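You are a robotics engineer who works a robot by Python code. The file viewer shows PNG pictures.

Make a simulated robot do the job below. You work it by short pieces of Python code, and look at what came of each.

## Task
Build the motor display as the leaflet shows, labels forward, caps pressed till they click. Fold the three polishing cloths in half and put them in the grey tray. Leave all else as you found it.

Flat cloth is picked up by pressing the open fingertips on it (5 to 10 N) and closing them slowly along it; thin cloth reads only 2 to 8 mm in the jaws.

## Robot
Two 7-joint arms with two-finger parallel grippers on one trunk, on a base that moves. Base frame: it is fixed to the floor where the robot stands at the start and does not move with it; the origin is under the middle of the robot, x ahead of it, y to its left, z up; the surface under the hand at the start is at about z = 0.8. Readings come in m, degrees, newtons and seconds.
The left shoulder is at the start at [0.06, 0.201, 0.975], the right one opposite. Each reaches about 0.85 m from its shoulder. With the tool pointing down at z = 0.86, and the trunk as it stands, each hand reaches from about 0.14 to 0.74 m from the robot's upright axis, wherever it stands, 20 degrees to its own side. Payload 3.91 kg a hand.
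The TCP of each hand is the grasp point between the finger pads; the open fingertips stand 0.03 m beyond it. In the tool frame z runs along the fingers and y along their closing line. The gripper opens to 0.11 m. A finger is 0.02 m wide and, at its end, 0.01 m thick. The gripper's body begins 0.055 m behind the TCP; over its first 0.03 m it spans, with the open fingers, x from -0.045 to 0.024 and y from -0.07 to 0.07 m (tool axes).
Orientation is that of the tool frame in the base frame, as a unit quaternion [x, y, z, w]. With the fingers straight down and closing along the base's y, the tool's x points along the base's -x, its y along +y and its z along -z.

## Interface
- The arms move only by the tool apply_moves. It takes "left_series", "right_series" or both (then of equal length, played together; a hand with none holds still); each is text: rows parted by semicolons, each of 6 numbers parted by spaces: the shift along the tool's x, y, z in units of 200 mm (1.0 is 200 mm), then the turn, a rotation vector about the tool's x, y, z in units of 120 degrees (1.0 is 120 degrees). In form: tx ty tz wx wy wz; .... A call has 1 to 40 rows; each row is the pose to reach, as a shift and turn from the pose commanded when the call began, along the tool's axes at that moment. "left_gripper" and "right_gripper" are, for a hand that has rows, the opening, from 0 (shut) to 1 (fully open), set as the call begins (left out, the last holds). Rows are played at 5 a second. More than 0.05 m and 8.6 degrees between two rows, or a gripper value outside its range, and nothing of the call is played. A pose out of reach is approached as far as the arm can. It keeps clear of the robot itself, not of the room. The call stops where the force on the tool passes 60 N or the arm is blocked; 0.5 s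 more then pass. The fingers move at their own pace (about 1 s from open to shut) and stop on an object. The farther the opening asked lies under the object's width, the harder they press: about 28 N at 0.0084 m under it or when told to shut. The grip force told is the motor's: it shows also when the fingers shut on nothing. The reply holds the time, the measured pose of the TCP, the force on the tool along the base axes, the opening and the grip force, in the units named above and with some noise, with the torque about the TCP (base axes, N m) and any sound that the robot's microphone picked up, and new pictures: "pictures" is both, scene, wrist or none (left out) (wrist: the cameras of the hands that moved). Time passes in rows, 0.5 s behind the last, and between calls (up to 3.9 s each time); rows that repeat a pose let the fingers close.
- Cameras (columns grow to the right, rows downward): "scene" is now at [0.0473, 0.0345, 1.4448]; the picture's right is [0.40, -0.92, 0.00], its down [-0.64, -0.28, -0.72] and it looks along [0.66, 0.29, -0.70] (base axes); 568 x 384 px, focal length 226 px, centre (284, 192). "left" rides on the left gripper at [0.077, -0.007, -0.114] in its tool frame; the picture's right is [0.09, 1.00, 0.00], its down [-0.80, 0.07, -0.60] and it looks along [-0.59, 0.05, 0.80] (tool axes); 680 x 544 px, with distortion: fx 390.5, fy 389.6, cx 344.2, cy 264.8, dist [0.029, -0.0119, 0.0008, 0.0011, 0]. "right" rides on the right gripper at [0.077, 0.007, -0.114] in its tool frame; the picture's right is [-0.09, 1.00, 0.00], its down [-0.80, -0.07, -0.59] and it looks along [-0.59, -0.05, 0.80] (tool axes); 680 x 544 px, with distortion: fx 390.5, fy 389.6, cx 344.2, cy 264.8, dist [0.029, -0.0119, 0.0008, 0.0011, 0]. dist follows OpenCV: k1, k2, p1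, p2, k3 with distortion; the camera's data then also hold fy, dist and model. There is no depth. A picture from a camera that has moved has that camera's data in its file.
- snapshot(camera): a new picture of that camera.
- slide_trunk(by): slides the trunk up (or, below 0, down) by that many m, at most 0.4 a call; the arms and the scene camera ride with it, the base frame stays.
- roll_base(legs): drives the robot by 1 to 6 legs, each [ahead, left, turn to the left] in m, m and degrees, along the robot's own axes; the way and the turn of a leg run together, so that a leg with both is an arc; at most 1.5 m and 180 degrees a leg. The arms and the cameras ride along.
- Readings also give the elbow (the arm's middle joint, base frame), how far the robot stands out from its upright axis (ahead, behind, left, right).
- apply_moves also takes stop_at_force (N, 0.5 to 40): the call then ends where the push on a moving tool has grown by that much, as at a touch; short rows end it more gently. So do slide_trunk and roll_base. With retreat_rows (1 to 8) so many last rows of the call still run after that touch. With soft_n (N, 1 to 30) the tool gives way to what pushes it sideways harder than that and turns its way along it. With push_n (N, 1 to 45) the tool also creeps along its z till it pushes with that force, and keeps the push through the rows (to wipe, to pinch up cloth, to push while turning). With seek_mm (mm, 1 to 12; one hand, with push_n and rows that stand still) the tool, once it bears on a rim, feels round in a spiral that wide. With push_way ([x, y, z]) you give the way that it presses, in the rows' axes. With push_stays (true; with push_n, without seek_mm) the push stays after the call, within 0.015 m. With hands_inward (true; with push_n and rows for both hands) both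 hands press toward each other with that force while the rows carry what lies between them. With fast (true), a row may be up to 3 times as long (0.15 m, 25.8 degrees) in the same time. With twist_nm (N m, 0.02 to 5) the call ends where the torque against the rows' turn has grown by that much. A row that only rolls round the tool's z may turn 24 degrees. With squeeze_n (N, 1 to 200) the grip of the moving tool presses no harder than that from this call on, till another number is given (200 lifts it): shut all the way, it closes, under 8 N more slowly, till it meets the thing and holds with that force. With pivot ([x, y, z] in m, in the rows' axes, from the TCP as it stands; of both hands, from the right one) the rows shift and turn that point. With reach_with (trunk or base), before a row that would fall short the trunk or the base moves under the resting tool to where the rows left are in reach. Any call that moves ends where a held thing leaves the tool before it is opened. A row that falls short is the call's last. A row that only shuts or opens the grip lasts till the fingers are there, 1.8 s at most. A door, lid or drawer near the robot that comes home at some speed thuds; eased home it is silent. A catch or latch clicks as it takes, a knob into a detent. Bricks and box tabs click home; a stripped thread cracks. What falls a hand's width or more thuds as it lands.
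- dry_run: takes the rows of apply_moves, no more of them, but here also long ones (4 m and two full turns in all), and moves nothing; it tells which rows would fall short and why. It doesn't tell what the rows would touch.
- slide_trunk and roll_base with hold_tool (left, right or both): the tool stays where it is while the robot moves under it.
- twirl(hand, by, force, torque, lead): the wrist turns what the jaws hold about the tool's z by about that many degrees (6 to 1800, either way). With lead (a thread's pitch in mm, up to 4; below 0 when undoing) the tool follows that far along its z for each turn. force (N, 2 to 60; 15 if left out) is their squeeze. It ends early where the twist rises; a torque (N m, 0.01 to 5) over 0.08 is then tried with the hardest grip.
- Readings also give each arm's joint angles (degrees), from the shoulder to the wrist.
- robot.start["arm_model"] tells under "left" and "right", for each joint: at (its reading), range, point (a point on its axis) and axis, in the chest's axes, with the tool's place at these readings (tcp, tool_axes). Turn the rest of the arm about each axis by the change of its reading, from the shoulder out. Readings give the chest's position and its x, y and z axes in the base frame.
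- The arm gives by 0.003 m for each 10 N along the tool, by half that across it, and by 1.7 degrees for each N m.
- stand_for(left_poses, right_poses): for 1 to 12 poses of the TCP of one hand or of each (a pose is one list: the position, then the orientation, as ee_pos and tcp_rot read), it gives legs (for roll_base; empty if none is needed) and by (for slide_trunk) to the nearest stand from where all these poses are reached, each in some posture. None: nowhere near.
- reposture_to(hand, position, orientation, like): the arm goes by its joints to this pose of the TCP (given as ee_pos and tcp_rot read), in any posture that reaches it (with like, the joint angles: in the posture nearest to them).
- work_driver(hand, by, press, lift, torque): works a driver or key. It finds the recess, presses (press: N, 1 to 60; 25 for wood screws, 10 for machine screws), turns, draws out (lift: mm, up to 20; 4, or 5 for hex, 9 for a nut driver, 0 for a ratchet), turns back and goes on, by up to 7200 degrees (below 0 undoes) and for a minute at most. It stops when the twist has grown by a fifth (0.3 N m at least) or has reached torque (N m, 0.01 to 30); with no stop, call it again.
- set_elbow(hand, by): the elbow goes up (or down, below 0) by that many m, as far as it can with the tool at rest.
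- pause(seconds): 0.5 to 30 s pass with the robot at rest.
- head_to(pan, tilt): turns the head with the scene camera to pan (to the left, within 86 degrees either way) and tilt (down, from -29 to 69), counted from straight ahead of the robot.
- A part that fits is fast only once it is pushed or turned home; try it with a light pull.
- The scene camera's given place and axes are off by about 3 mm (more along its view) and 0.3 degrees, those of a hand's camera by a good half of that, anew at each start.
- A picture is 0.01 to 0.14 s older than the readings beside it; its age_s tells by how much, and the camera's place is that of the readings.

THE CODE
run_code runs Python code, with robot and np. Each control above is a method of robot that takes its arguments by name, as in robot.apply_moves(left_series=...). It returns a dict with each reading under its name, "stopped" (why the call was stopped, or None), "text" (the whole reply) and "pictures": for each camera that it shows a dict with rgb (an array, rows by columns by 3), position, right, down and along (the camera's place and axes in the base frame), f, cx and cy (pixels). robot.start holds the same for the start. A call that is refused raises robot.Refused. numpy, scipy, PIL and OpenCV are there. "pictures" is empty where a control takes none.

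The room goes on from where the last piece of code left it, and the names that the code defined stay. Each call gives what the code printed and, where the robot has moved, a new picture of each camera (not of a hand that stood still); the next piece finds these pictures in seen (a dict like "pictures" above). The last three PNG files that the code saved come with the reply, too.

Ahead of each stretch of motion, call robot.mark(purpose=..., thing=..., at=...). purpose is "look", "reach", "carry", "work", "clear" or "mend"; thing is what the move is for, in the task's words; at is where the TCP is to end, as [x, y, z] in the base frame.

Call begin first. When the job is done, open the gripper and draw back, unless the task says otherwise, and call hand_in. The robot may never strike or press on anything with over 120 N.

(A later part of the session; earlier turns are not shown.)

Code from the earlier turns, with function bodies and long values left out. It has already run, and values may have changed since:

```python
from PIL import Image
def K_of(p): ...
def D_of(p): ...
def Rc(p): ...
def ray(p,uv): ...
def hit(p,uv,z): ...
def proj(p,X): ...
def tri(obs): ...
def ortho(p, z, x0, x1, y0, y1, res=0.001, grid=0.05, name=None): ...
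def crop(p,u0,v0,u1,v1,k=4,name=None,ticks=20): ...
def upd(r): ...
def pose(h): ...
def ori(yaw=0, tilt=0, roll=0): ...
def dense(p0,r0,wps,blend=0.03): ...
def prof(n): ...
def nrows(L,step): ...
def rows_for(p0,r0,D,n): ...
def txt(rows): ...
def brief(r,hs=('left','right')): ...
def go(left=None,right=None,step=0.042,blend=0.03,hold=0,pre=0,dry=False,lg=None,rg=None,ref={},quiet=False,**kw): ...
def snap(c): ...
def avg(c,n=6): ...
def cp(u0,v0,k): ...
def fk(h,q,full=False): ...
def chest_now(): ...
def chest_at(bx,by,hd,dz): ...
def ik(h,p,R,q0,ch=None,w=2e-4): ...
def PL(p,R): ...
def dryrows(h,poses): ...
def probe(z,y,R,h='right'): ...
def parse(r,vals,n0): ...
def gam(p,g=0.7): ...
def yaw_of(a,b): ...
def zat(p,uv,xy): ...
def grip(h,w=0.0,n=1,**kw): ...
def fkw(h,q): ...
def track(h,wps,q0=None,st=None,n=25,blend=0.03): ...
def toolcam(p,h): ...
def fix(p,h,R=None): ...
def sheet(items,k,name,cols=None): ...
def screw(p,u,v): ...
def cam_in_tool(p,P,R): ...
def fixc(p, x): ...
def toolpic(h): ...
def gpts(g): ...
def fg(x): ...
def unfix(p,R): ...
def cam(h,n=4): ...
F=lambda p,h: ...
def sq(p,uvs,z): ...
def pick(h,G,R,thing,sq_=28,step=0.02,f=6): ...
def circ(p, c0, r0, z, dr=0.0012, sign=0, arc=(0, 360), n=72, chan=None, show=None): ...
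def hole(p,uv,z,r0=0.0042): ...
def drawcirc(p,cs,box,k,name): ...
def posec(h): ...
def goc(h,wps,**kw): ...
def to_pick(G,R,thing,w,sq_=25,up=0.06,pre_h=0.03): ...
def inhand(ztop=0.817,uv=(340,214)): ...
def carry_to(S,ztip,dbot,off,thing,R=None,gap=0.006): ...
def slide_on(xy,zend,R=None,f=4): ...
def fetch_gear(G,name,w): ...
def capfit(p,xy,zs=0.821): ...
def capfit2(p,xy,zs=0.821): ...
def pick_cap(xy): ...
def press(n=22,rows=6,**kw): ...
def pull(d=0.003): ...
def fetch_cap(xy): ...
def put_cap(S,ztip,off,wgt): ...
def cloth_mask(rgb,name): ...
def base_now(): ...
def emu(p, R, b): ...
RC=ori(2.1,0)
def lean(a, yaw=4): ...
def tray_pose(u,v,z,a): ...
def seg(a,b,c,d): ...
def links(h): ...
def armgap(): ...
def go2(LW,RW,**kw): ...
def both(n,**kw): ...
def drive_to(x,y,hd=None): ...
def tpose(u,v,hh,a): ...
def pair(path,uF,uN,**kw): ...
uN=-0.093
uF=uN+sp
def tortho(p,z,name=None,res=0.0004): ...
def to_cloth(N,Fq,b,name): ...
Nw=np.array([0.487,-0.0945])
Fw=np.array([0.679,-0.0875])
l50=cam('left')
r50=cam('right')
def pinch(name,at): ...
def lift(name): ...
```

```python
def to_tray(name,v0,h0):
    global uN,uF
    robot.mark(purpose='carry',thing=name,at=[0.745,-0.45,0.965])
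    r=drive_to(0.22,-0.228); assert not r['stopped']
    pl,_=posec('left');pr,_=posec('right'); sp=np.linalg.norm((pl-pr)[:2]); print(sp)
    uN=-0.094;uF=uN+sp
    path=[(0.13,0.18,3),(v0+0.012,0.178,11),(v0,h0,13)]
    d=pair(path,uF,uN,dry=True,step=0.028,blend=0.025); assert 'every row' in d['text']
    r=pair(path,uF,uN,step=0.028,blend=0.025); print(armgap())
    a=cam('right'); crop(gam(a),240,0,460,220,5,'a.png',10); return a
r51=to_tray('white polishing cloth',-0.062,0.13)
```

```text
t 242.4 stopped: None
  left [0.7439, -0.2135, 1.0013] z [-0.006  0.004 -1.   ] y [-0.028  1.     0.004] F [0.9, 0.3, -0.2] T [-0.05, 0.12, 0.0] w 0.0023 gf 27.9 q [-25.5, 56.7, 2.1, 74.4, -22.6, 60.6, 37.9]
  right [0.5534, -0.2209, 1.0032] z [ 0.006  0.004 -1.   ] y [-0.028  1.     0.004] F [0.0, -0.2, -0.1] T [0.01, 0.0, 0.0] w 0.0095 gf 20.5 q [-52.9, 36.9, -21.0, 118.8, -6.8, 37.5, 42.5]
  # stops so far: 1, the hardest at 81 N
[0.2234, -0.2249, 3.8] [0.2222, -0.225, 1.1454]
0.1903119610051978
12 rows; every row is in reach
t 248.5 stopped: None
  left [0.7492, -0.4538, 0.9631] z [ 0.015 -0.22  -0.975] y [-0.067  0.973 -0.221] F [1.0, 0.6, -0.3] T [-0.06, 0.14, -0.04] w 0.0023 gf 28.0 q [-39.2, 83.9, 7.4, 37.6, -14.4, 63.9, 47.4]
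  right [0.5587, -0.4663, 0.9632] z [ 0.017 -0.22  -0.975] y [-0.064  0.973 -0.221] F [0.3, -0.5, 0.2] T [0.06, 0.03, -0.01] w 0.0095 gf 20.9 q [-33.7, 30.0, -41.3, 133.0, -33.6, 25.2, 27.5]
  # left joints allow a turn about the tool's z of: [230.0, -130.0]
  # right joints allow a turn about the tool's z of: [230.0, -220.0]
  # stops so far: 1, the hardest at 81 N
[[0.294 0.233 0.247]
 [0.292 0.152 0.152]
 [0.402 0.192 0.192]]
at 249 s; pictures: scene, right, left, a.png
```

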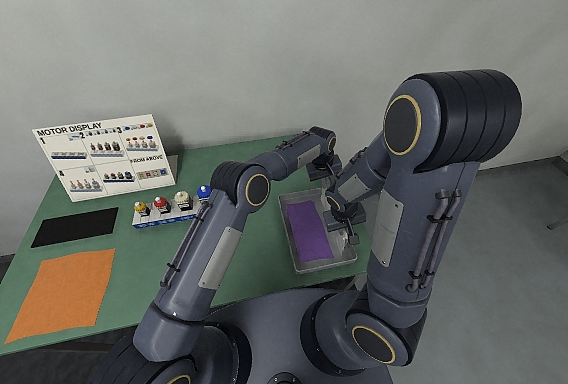

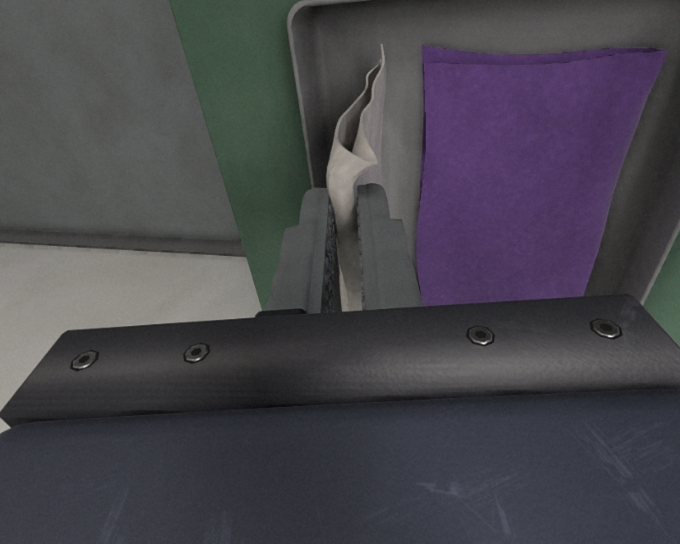

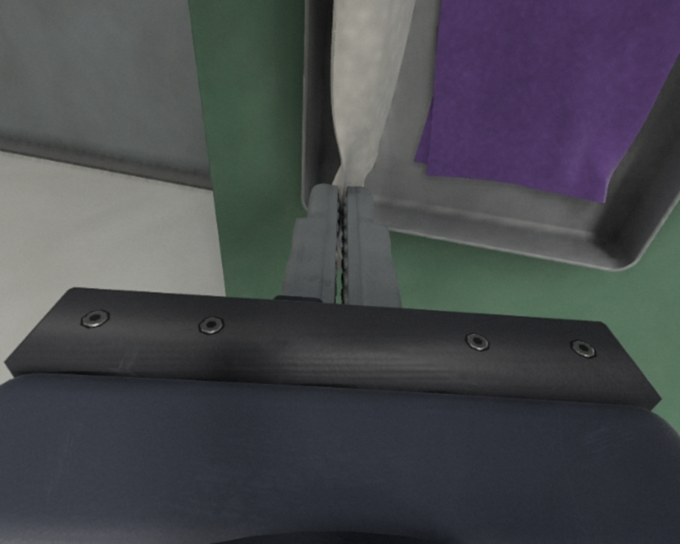

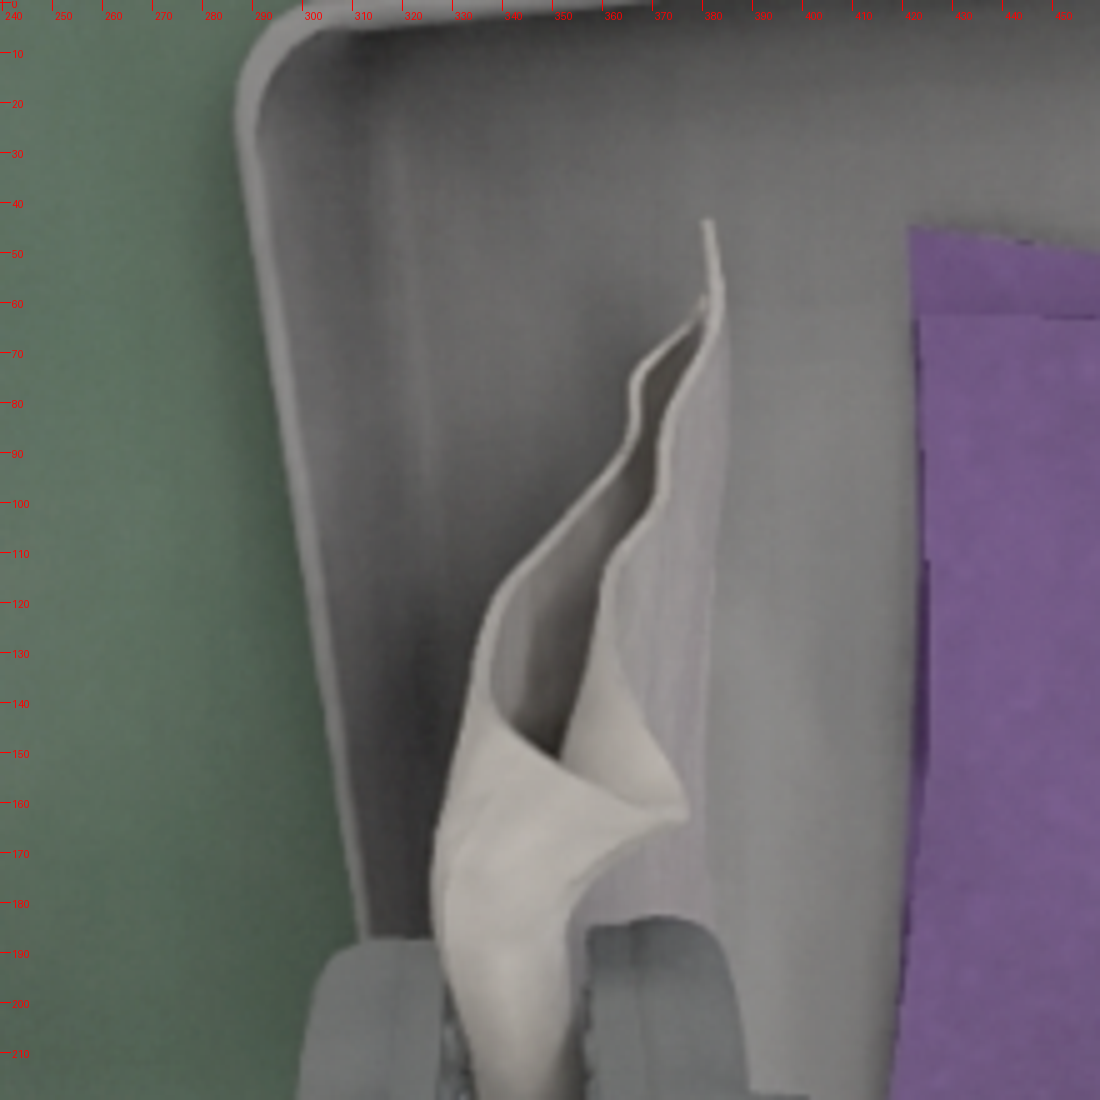

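```python
print(uN,uF,base_now())
print(pose('left'),pose('right'))
```

```text
-0.094 0.09631196100519779 (array([ 0.2234, -0.2247,  0.    ]), 3.8)
(array([ 0.7492, -0.4538,  0.9631]), Rotation.from_matrix(array([[-0.9977, -0.0667,  0.0155],
                            [-0.0684,  0.973 , -0.2203],
                            [-0.0004, -0.2208, -0.9753]]))) (array([ 0.5587, -0.4663,  0.9632]), Rotation.from_matrix(array([[-0.9978, -0.0645,  0.0173],
                            [-0.0667,  0.9732, -0.2202],
                            [-0.0026, -0.2209, -0.9753]])))
at 249 s; pictures: none, as the robot has not moved
```

```python
robot.mark(purpose='carry',thing='white polishing cloth',at=[float(x) for x in tpose(uF,0.046,0.031,36)[0]])
lay=[(-0.048,0.104,17),(-0.022,0.081,23),(0.008,0.054,30),(0.046,0.031,36)]
d=pair(lay,uF,uN,step=0.014,blend=0.012,dry=True)
assert 'every row' in d['text']
r=pair(lay,uF,uN,step=0.014,blend=0.012); print(armgap())
a=cam('right');b=cam('left')
Image.fromarray(np.hstack([gam(a)['rgb'],gam(b)['rgb']])).save('a.png')
```

```text
14 rows; every row is in reach
t 253.0 stopped: None
  left [0.7399, -0.3335, 0.8591] z [ 0.039 -0.583 -0.811] y [-0.061  0.809 -0.585] F [0.4, 0.2, -0.5] T [-0.05, 0.17, -0.12] w 0.0023 gf 27.7 q [-7.9, 78.1, 20.9, 74.8, -12.1, 24.9, 22.8]
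  right [0.5494, -0.3476, 0.8582] z [ 0.039 -0.585 -0.81 ] y [-0.057  0.808 -0.586] F [1.2, -0.9, 0.5] T [0.12, 0.03, -0.01] w 0.0023 gf 27.8 q [-57.4, 75.1, -33.1, 118.0, -20.9, 29.8, 58.0]
  # left joints allow a turn about the tool's z of: [230.0, -190.0]
  # right joints allow a turn about the tool's z of: [130.0, -270.0]
  # stops so far: 1, the hardest at 81 N
[[0.207 0.181 0.278]
 [0.237 0.176 0.177]
 [0.403 0.191 0.191]]
(p, z, name=None, res=0.0004)
at 253 s; pictures: scene, right, left, a.png
```

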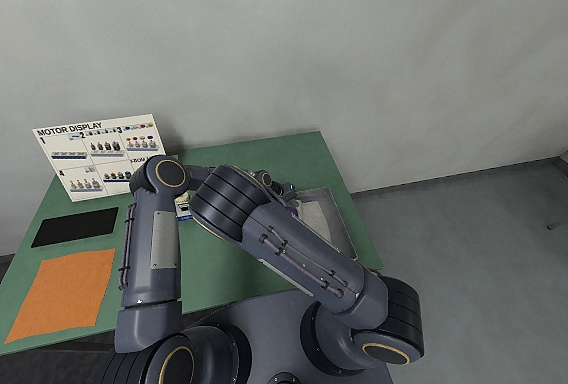

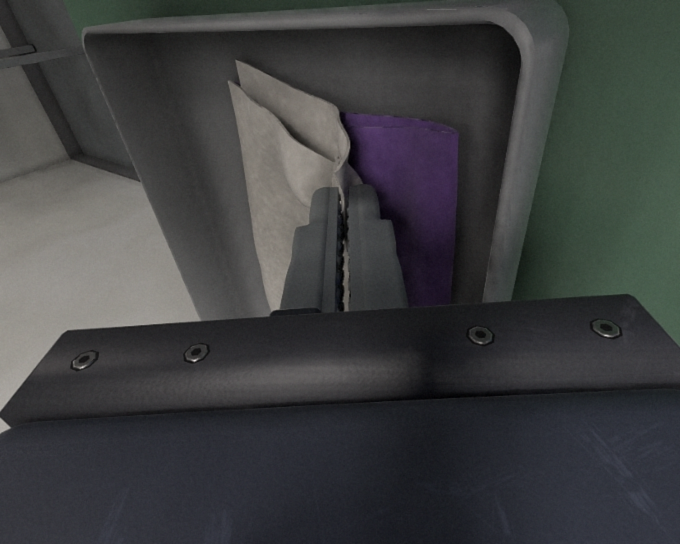

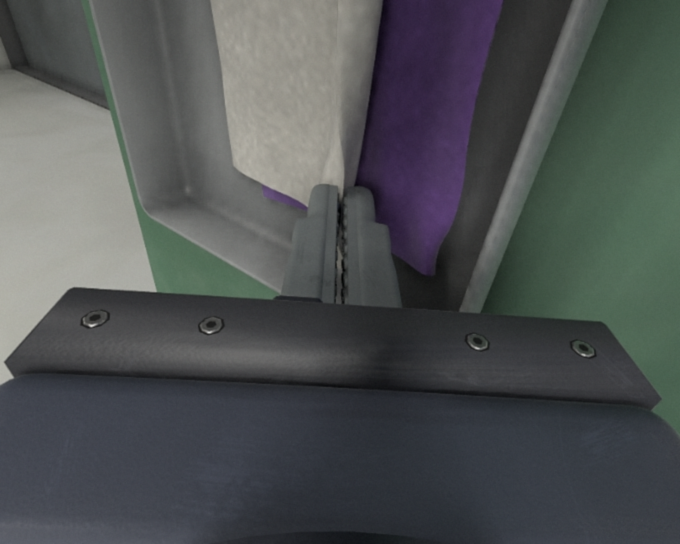

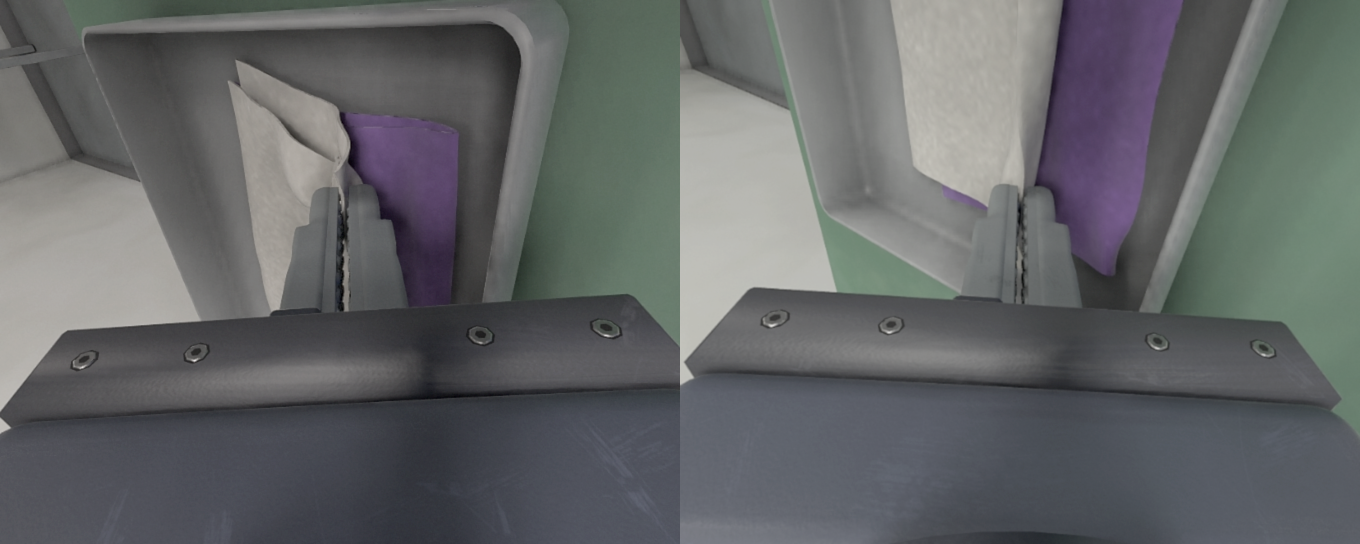

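```python
Image.fromarray(np.hstack([np.array(tortho(gam(a),0.808)),np.array(tortho(gam(b),0.808))])).save('a.png')
crop(gam(a),200,30,480,240,4,'b.png',10)
```

```text
at 253 s; pictures: a.png, b.png
```

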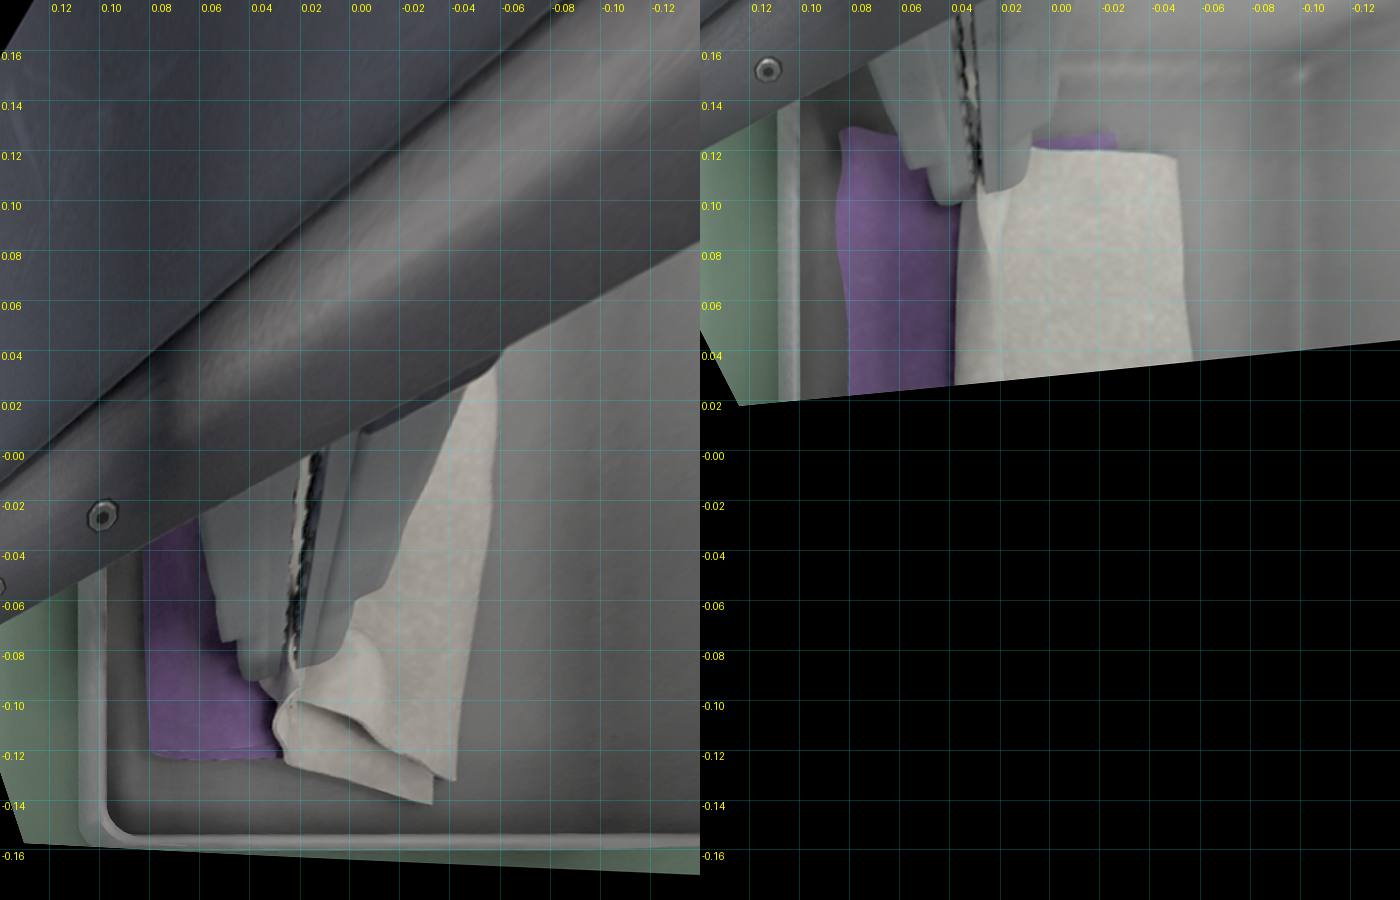

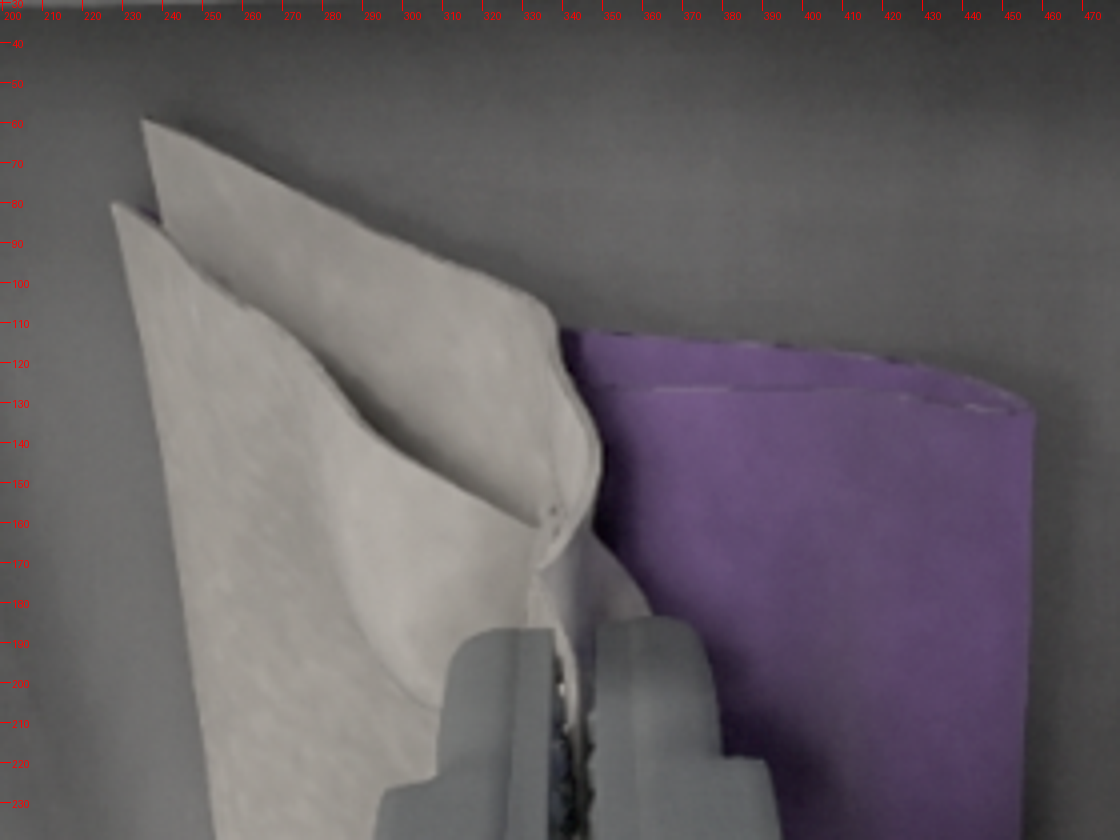

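```python
robot.mark(purpose='clear',thing='white polishing cloth',at=[float(x) for x in tpose(uF,0.115,0.16,8)[0]])
out=[(0.046+0.024,0.031+0.033,36),(0.10,0.12,20),(0.115,0.16,8)]
d=pair(out,uF,uN,step=0.025,blend=0.012,dry=True)
assert 'every row' in d['text']
r=pair(out,uF,uN,step=0.025,blend=0.012,lg=0.02,rg=0.021,pre=3); print(armgap())
a=cam('right');b=cam('left')
Image.fromarray(np.hstack([np.array(tortho(gam(a),0.81)),np.array(tortho(gam(b),0.81))])).save('a.png')
```

```text
10 rows; every row is in reach
t 256.5 stopped: None
  left [0.736, -0.2784, 0.9946] z [ 0.013 -0.139 -0.99 ] y [-0.067  0.988 -0.14 ] F [1.3, 0.8, 0.0] T [-0.11, 0.17, -0.03] w 0.0201 gf 0.1 q [-27.1, 59.5, 5.7, 73.3, -19.0, 54.8, 42.3]
  right [0.5459, -0.2929, 0.9928] z [ 0.015 -0.139 -0.99 ] y [-0.071  0.988 -0.14 ] F [0.2, -0.4, 0.1] T [0.04, 0.03, -0.01] w 0.0213 gf 0.0 q [-53.3, 34.8, -27.5, 125.7, -15.8, 37.1, 41.7]
  # left joints allow a turn about the tool's z of: [240.0, -160.0]
  # right joints allow a turn about the tool's z of: [200.0, -250.0]
  # stops so far: 1, the hardest at 81 N
[[0.338 0.236 0.244]
 [0.335 0.154 0.154]
 [0.418 0.192 0.191]]
at 256 s; pictures: scene, right, left, a.png
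```

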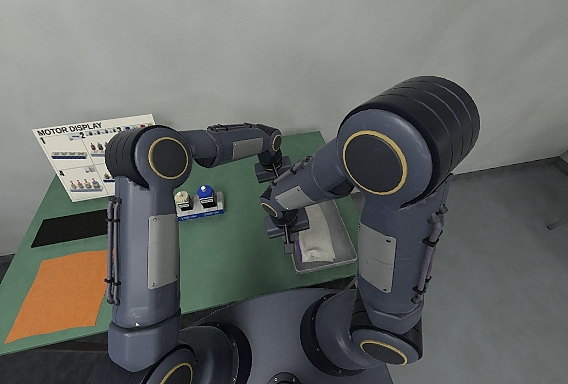

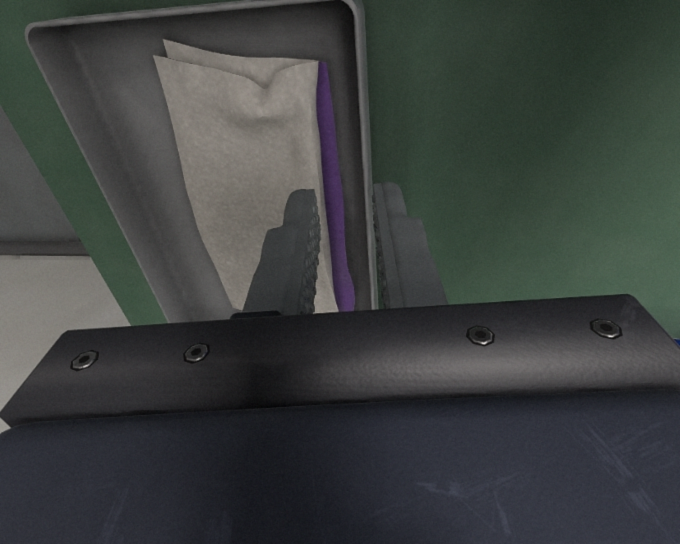

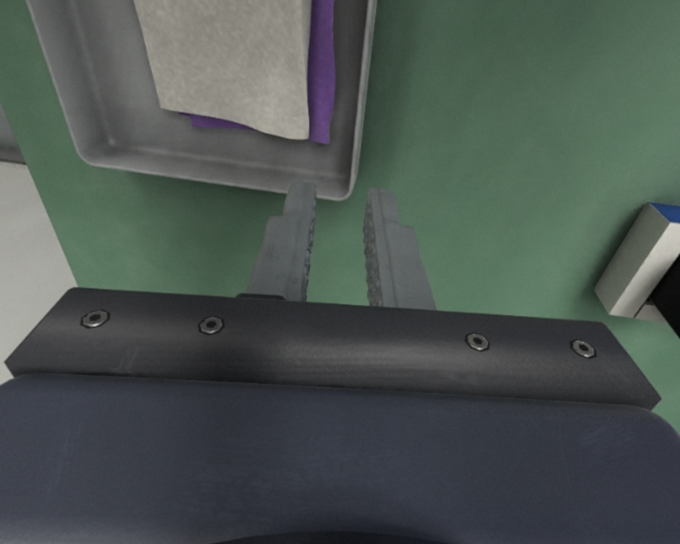

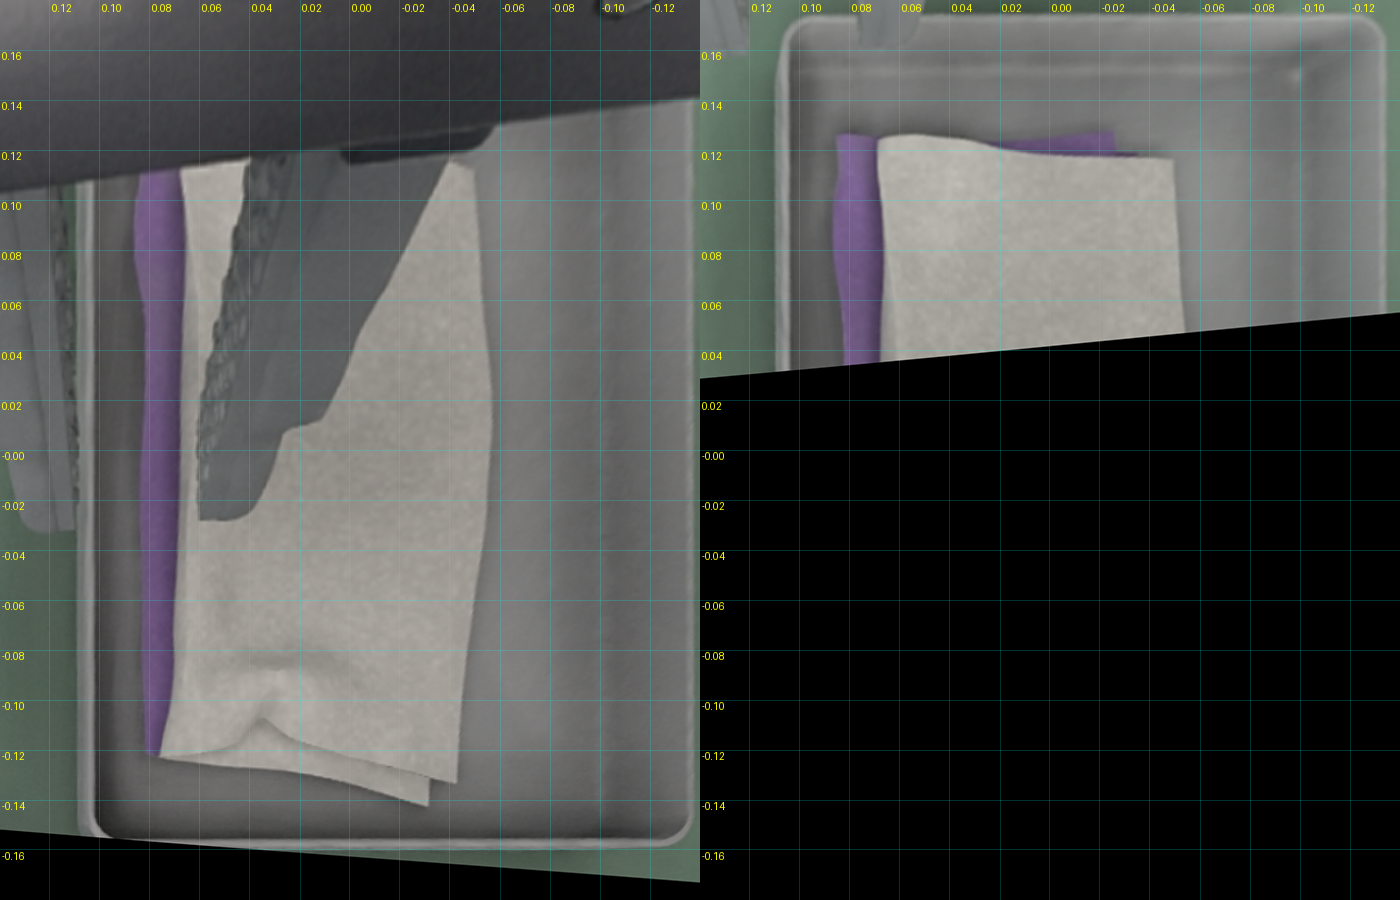

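```python
print(r['text'])
s=avg('scene')
crop(s,0,200,200,384,6,'a.png',10)
ortho(s,0.801,0.35,0.75,0.25,0.68,0.0005,0.02,'b.png')
```

```text
time_s: 256.5
left_ee_pos: [0.736, -0.2784, 0.9946]
left_tcp_rot: [-0.034, 0.997, -0.07, 0.004]
left_wrist_force: [1.3, 0.8, 0.0]
left_torque: [-0.11, 0.17, -0.03]
left_grip_width: 0.0201
left_grip_force: 0.1
left_joint angles: [-27.1, 59.5, 5.7, 73.3, -19.0, 54.8, 42.3]
left_elbow: [0.529, -0.068, 1.349]
right_ee_pos: [0.5459, -0.2929, 0.9928]
right_tcp_rot: [-0.036, 0.997, -0.07, 0.005]
right_wrist_force: [0.2, -0.4, 0.1]
right_torque: [0.04, 0.03, -0.01]
right_grip_width: 0.0213
right_grip_force: 0.0
right_joint angles: [-53.3, 34.8, -27.5, 125.7, -15.8, 37.1, 41.7]
right_elbow: [0.405, -0.364, 1.456]
left joints allow a turn about the tool's z of: [240.0, -160.0]
right joints allow a turn about the tool's z of: [200.0, -250.0]
trunk travel left (down, up): [-0.587, 0.003]
robot x, y, heading: [0.2234, -0.2247, 3.8]
stands out: [0.57, 0.29, 0.3, 0.3]
chest position: [0.2218, -0.2248, 1.1455]
chest axes: [[0.9977, 0.0671, -0.0019], [-0.0671, 0.9977, 0.0003], [0.0019, -0.0002, 1.0]]
head pan, tilt: [-12.0, 53.9]
stops so far: 1, the hardest at 81 N
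(p, z, x0, x1, y0, y1, res=0.001, grid=0.05, name=None)
at 256 s; pictures: a.png, b.png
```

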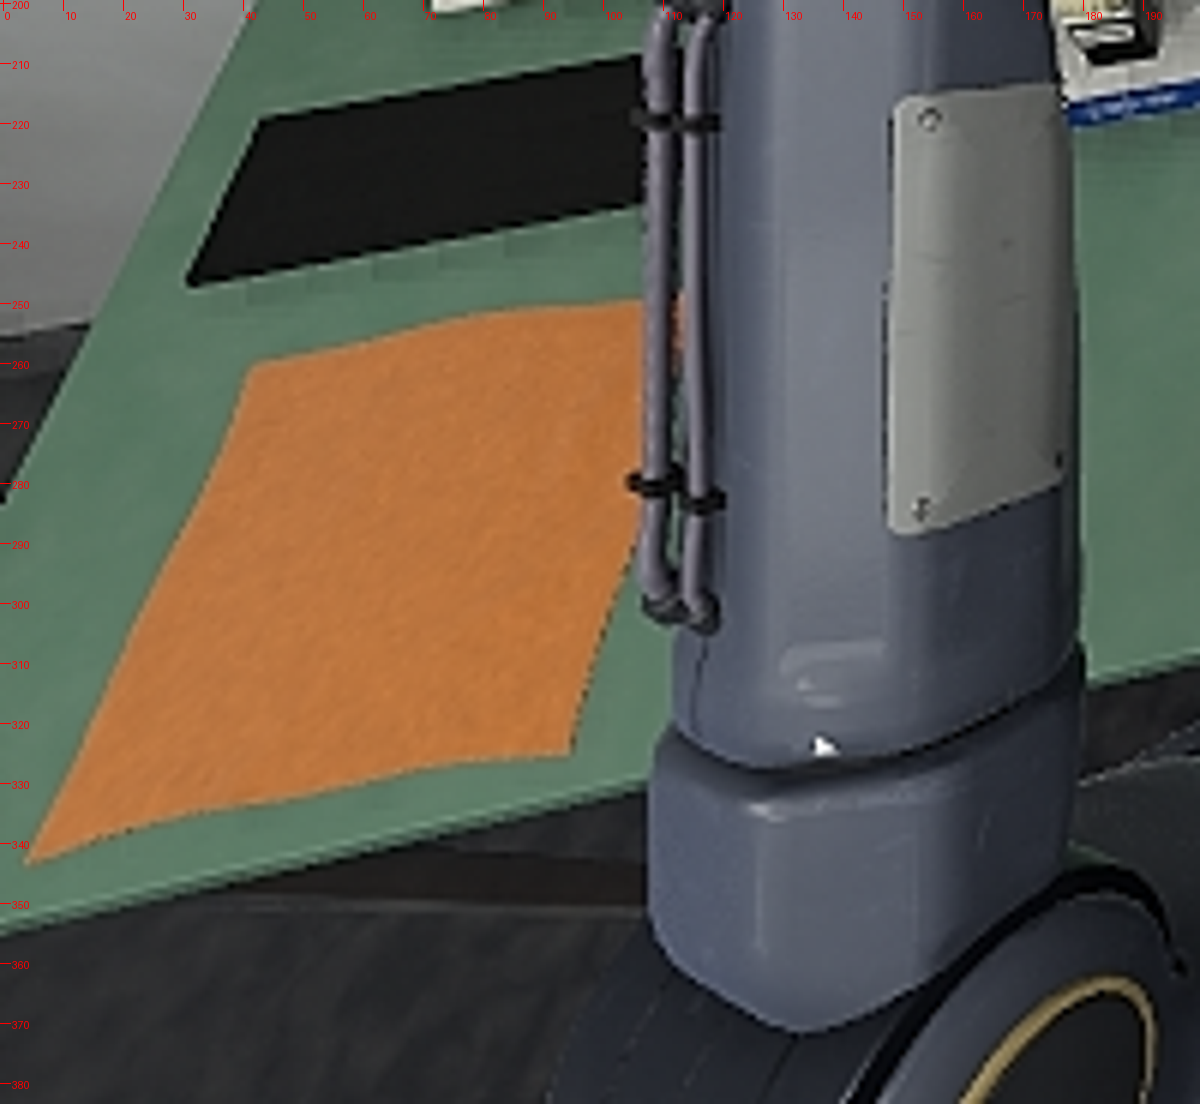

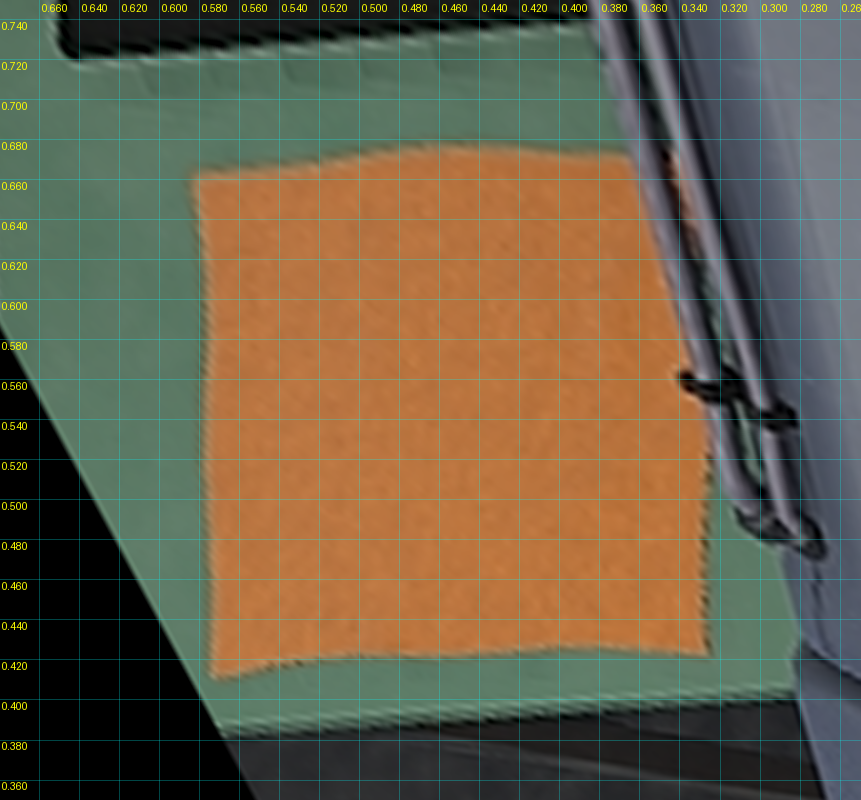

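```python
N=np.array([0.449,0.4515]);Fq=np.array([0.641,0.458])
for b in [(0.065,0.40,3.8),(0.07,0.43,3.8)]:
    LW=[emu(np.r_[Fq,z],RC,b) for z in (0.90,0.842,0.83)];RW=[emu(np.r_[N,z],RC,b) for z in (0.90,0.842,0.83)]
    print(b,LW[-1][0],RW[-1][0])
    d=go2(LW,RW,dry=True,step=0.035)
```

```text
(0.065, 0.4, 3.8) [ 0.7994 -0.1667  0.83  ] [ 0.6074 -0.1732  0.83  ]
9 rows; every row is in reach
(0.07, 0.43, 3.8) [ 0.7944 -0.1967  0.83  ] [ 0.6024 -0.2032  0.83  ]
8 rows; every row is in reach
at 256 s; pictures: scene
```

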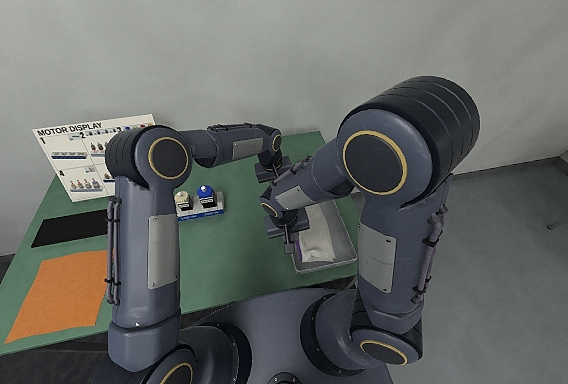

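```python
r=to_cloth(N,Fq,(0.064,0.42),'orange polishing cloth')
a=cam('right');b=cam('left')
A=ortho(gam(a),0.802,0.38,0.72,0.29,0.63,0.0005,0.02);B=ortho(gam(b),0.802,0.38,0.72,0.29,0.63,0.0005,0.02)
Image.fromarray(np.hstack([np.array(A),np.array(B)])).save('a.png')
```

```text
t 260.2 stopped: None
  left [0.5793, 0.348, 0.9938] z [ 0.012 -0.139 -0.99 ] y [-0.063  0.988 -0.14 ] F [1.1, 0.5, -0.3] T [-0.08, 0.14, -0.03] w 0.0201 gf 0.1 q [-27.1, 59.7, 5.7, 73.2, -19.0, 54.7, 42.3]
  right [0.389, 0.3347, 0.9925] z [ 0.015 -0.139 -0.99 ] y [-0.069  0.988 -0.14 ] F [0.0, -0.5, 0.0] T [0.04, 0.0, 0.0] w 0.0213 gf 0.1 q [-53.3, 34.9, -27.5, 125.7, -15.9, 37.1, 41.8]
  # stops so far: 1, the hardest at 81 N
[0.0612, 0.4043, 3.6] [0.065, 0.404, 1.1455]
8 rows; every row is in reach
t 262.2 stopped: None
  left [0.6412, 0.4592, 0.8422] z [-0.002  0.002 -1.   ] y [-0.038  0.999  0.002] F [0.9, 0.6, 0.1] T [-0.09, 0.11, 0.0] w 0.0502 gf 0.0 q [-15.6, 76.6, -1.0, 61.5, -24.4, 50.0, 31.0]
  right [0.4487, 0.4529, 0.8418] z [ 0.  0. -1.] y [-0.036  0.999  0.   ] F [-0.1, -0.3, 0.2] T [0.02, 0.0, -0.01] w 0.0505 gf 0.1 q [-41.3, 67.7, -15.5, 102.5, -6.2, 22.0, 41.3]
  # left joints allow a turn about the tool's z of: [220.0, -150.0]
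  # right joints allow a turn about the tool's z of: [180.0, -260.0]
  # stops so far: 1, the hardest at 81 N
[[0.23  0.171 0.233]
 [0.23  0.139 0.146]
 [0.41  0.193 0.193]]
at 262 s; pictures: scene, right, left, a.png
```

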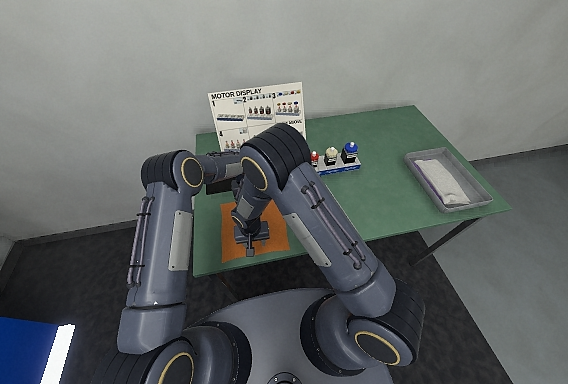

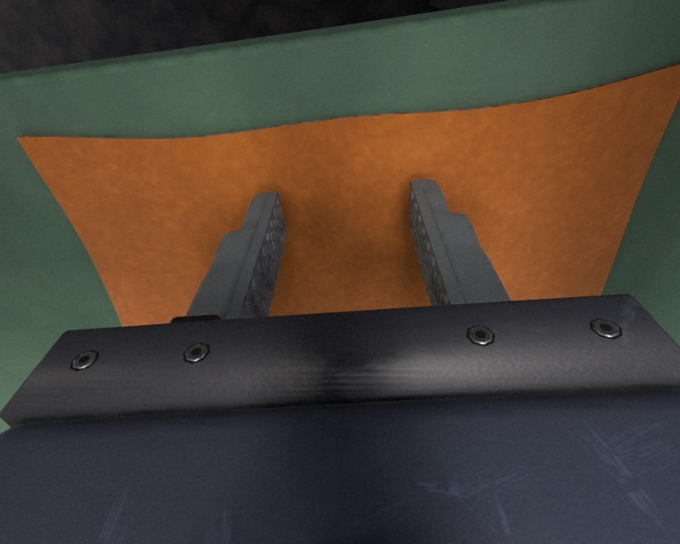

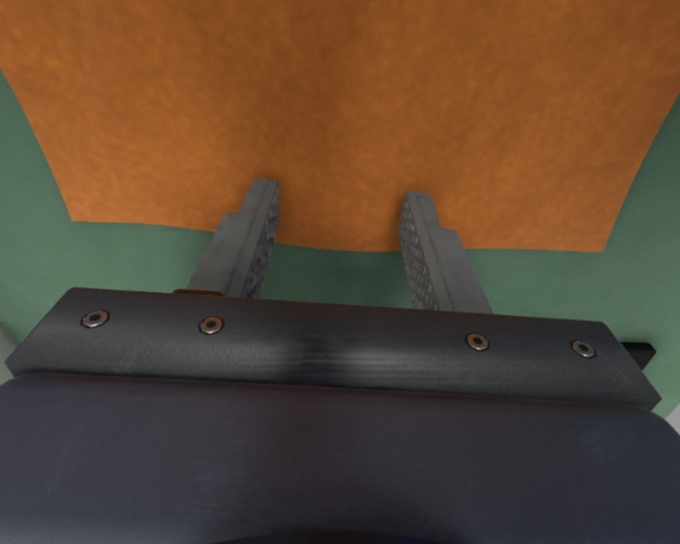

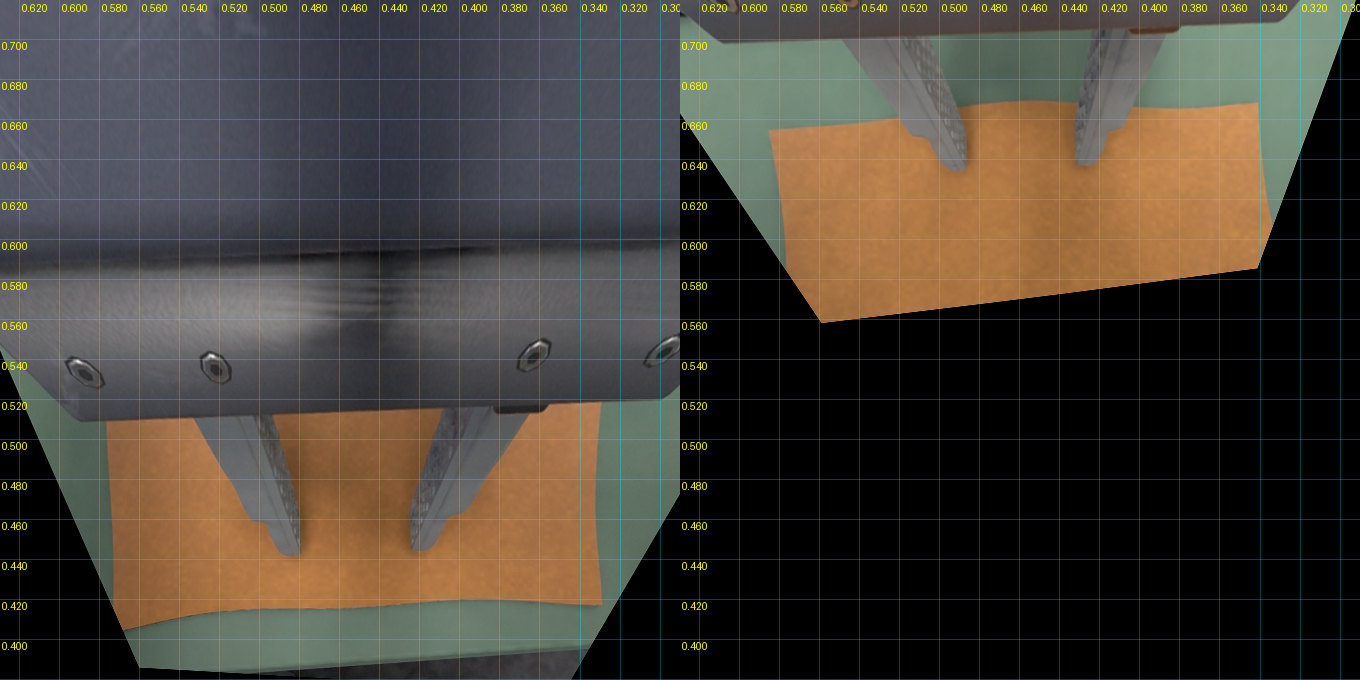

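```python
robot.mark(purpose='work',thing='orange polishing cloth',at=[0.641,0.4615,0.831])
L=np.zeros((9,6));L[:,1]=0.0022/0.2
Rr=np.zeros((9,6));Rr[:,0]=0.0015/0.2
r=upd(robot.apply_moves(left_series=txt(L),right_series=txt(Rr),push_n=7)); brief(r)
if min(r['left_wrist_force'][2],r['right_wrist_force'][2])<3.5 and max(r['left_ee_pos'][2],r['right_ee_pos'][2])>0.832:
    r=both(3,push_n=7)
r=both(3,push_n=7,left_gripper=0.0,right_gripper=0.0,squeeze_n=7)
a,b=cam('left'),cam('right')
Image.fromarray(np.hstack([np.array(crop(gam(p),220,90,460,320,3,ticks=20)) for p in (a,b)])).save('a.png')
```

```text
t 264.1 stopped: None
  left [0.6404, 0.4613, 0.8314] z [-0.002 -0.    -1.   ] y [-0.036  0.999  0.   ] F [-1.6, 0.2, 8.1] T [-0.03, 0.06, -0.01] w 0.0502 gf 0.1 q [-15.0, 77.9, -1.1, 60.9, -24.5, 49.1, 30.7]
  right [0.4468, 0.4524, 0.8309] z [-0.002 -0.    -1.   ] y [-0.038  0.999  0.   ] F [-1.6, 0.2, 7.0] T [-0.03, 0.07, 0.0] w 0.0505 gf 0.1 q [-40.7, 69.4, -15.4, 101.9, -6.1, 20.8, 41.2]
  # left joints allow a turn about the tool's z of: [220.0, -140.0]
  # right joints allow a turn about the tool's z of: [180.0, -260.0]
  # stops so far: 1, the hardest at 81 N
t 268.7 stopped: None
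  left [0.6413, 0.4602, 0.8315] z [ 0.008 -0.006 -1.   ] y [-0.038  0.999 -0.006] F [0.6, -1.0, 7.4] T [-0.13, 0.1, -0.02] w 0.0099 gf 5.1 q [-15.1, 77.7, -1.2, 61.4, -24.4, 48.3, 30.8]
  right [0.4478, 0.4522, 0.8309] z [-0.002  0.002 -1.   ] y [-0.034  0.999  0.002] F [0.0, -0.1, 6.4] T [-0.03, 0.02, 0.0] w 0.0106 gf 9.0 q [-40.6, 69.4, -15.4, 101.9, -6.1, 20.8, 41.2]
  # left joints allow a turn about the tool's z of: [220.0, -140.0]
  # right joints allow a turn about the tool's z of: [180.0, -260.0]
  # stops so far: 1, the hardest at 81 N
at 269 s; pictures: scene, right, left, a.png
```

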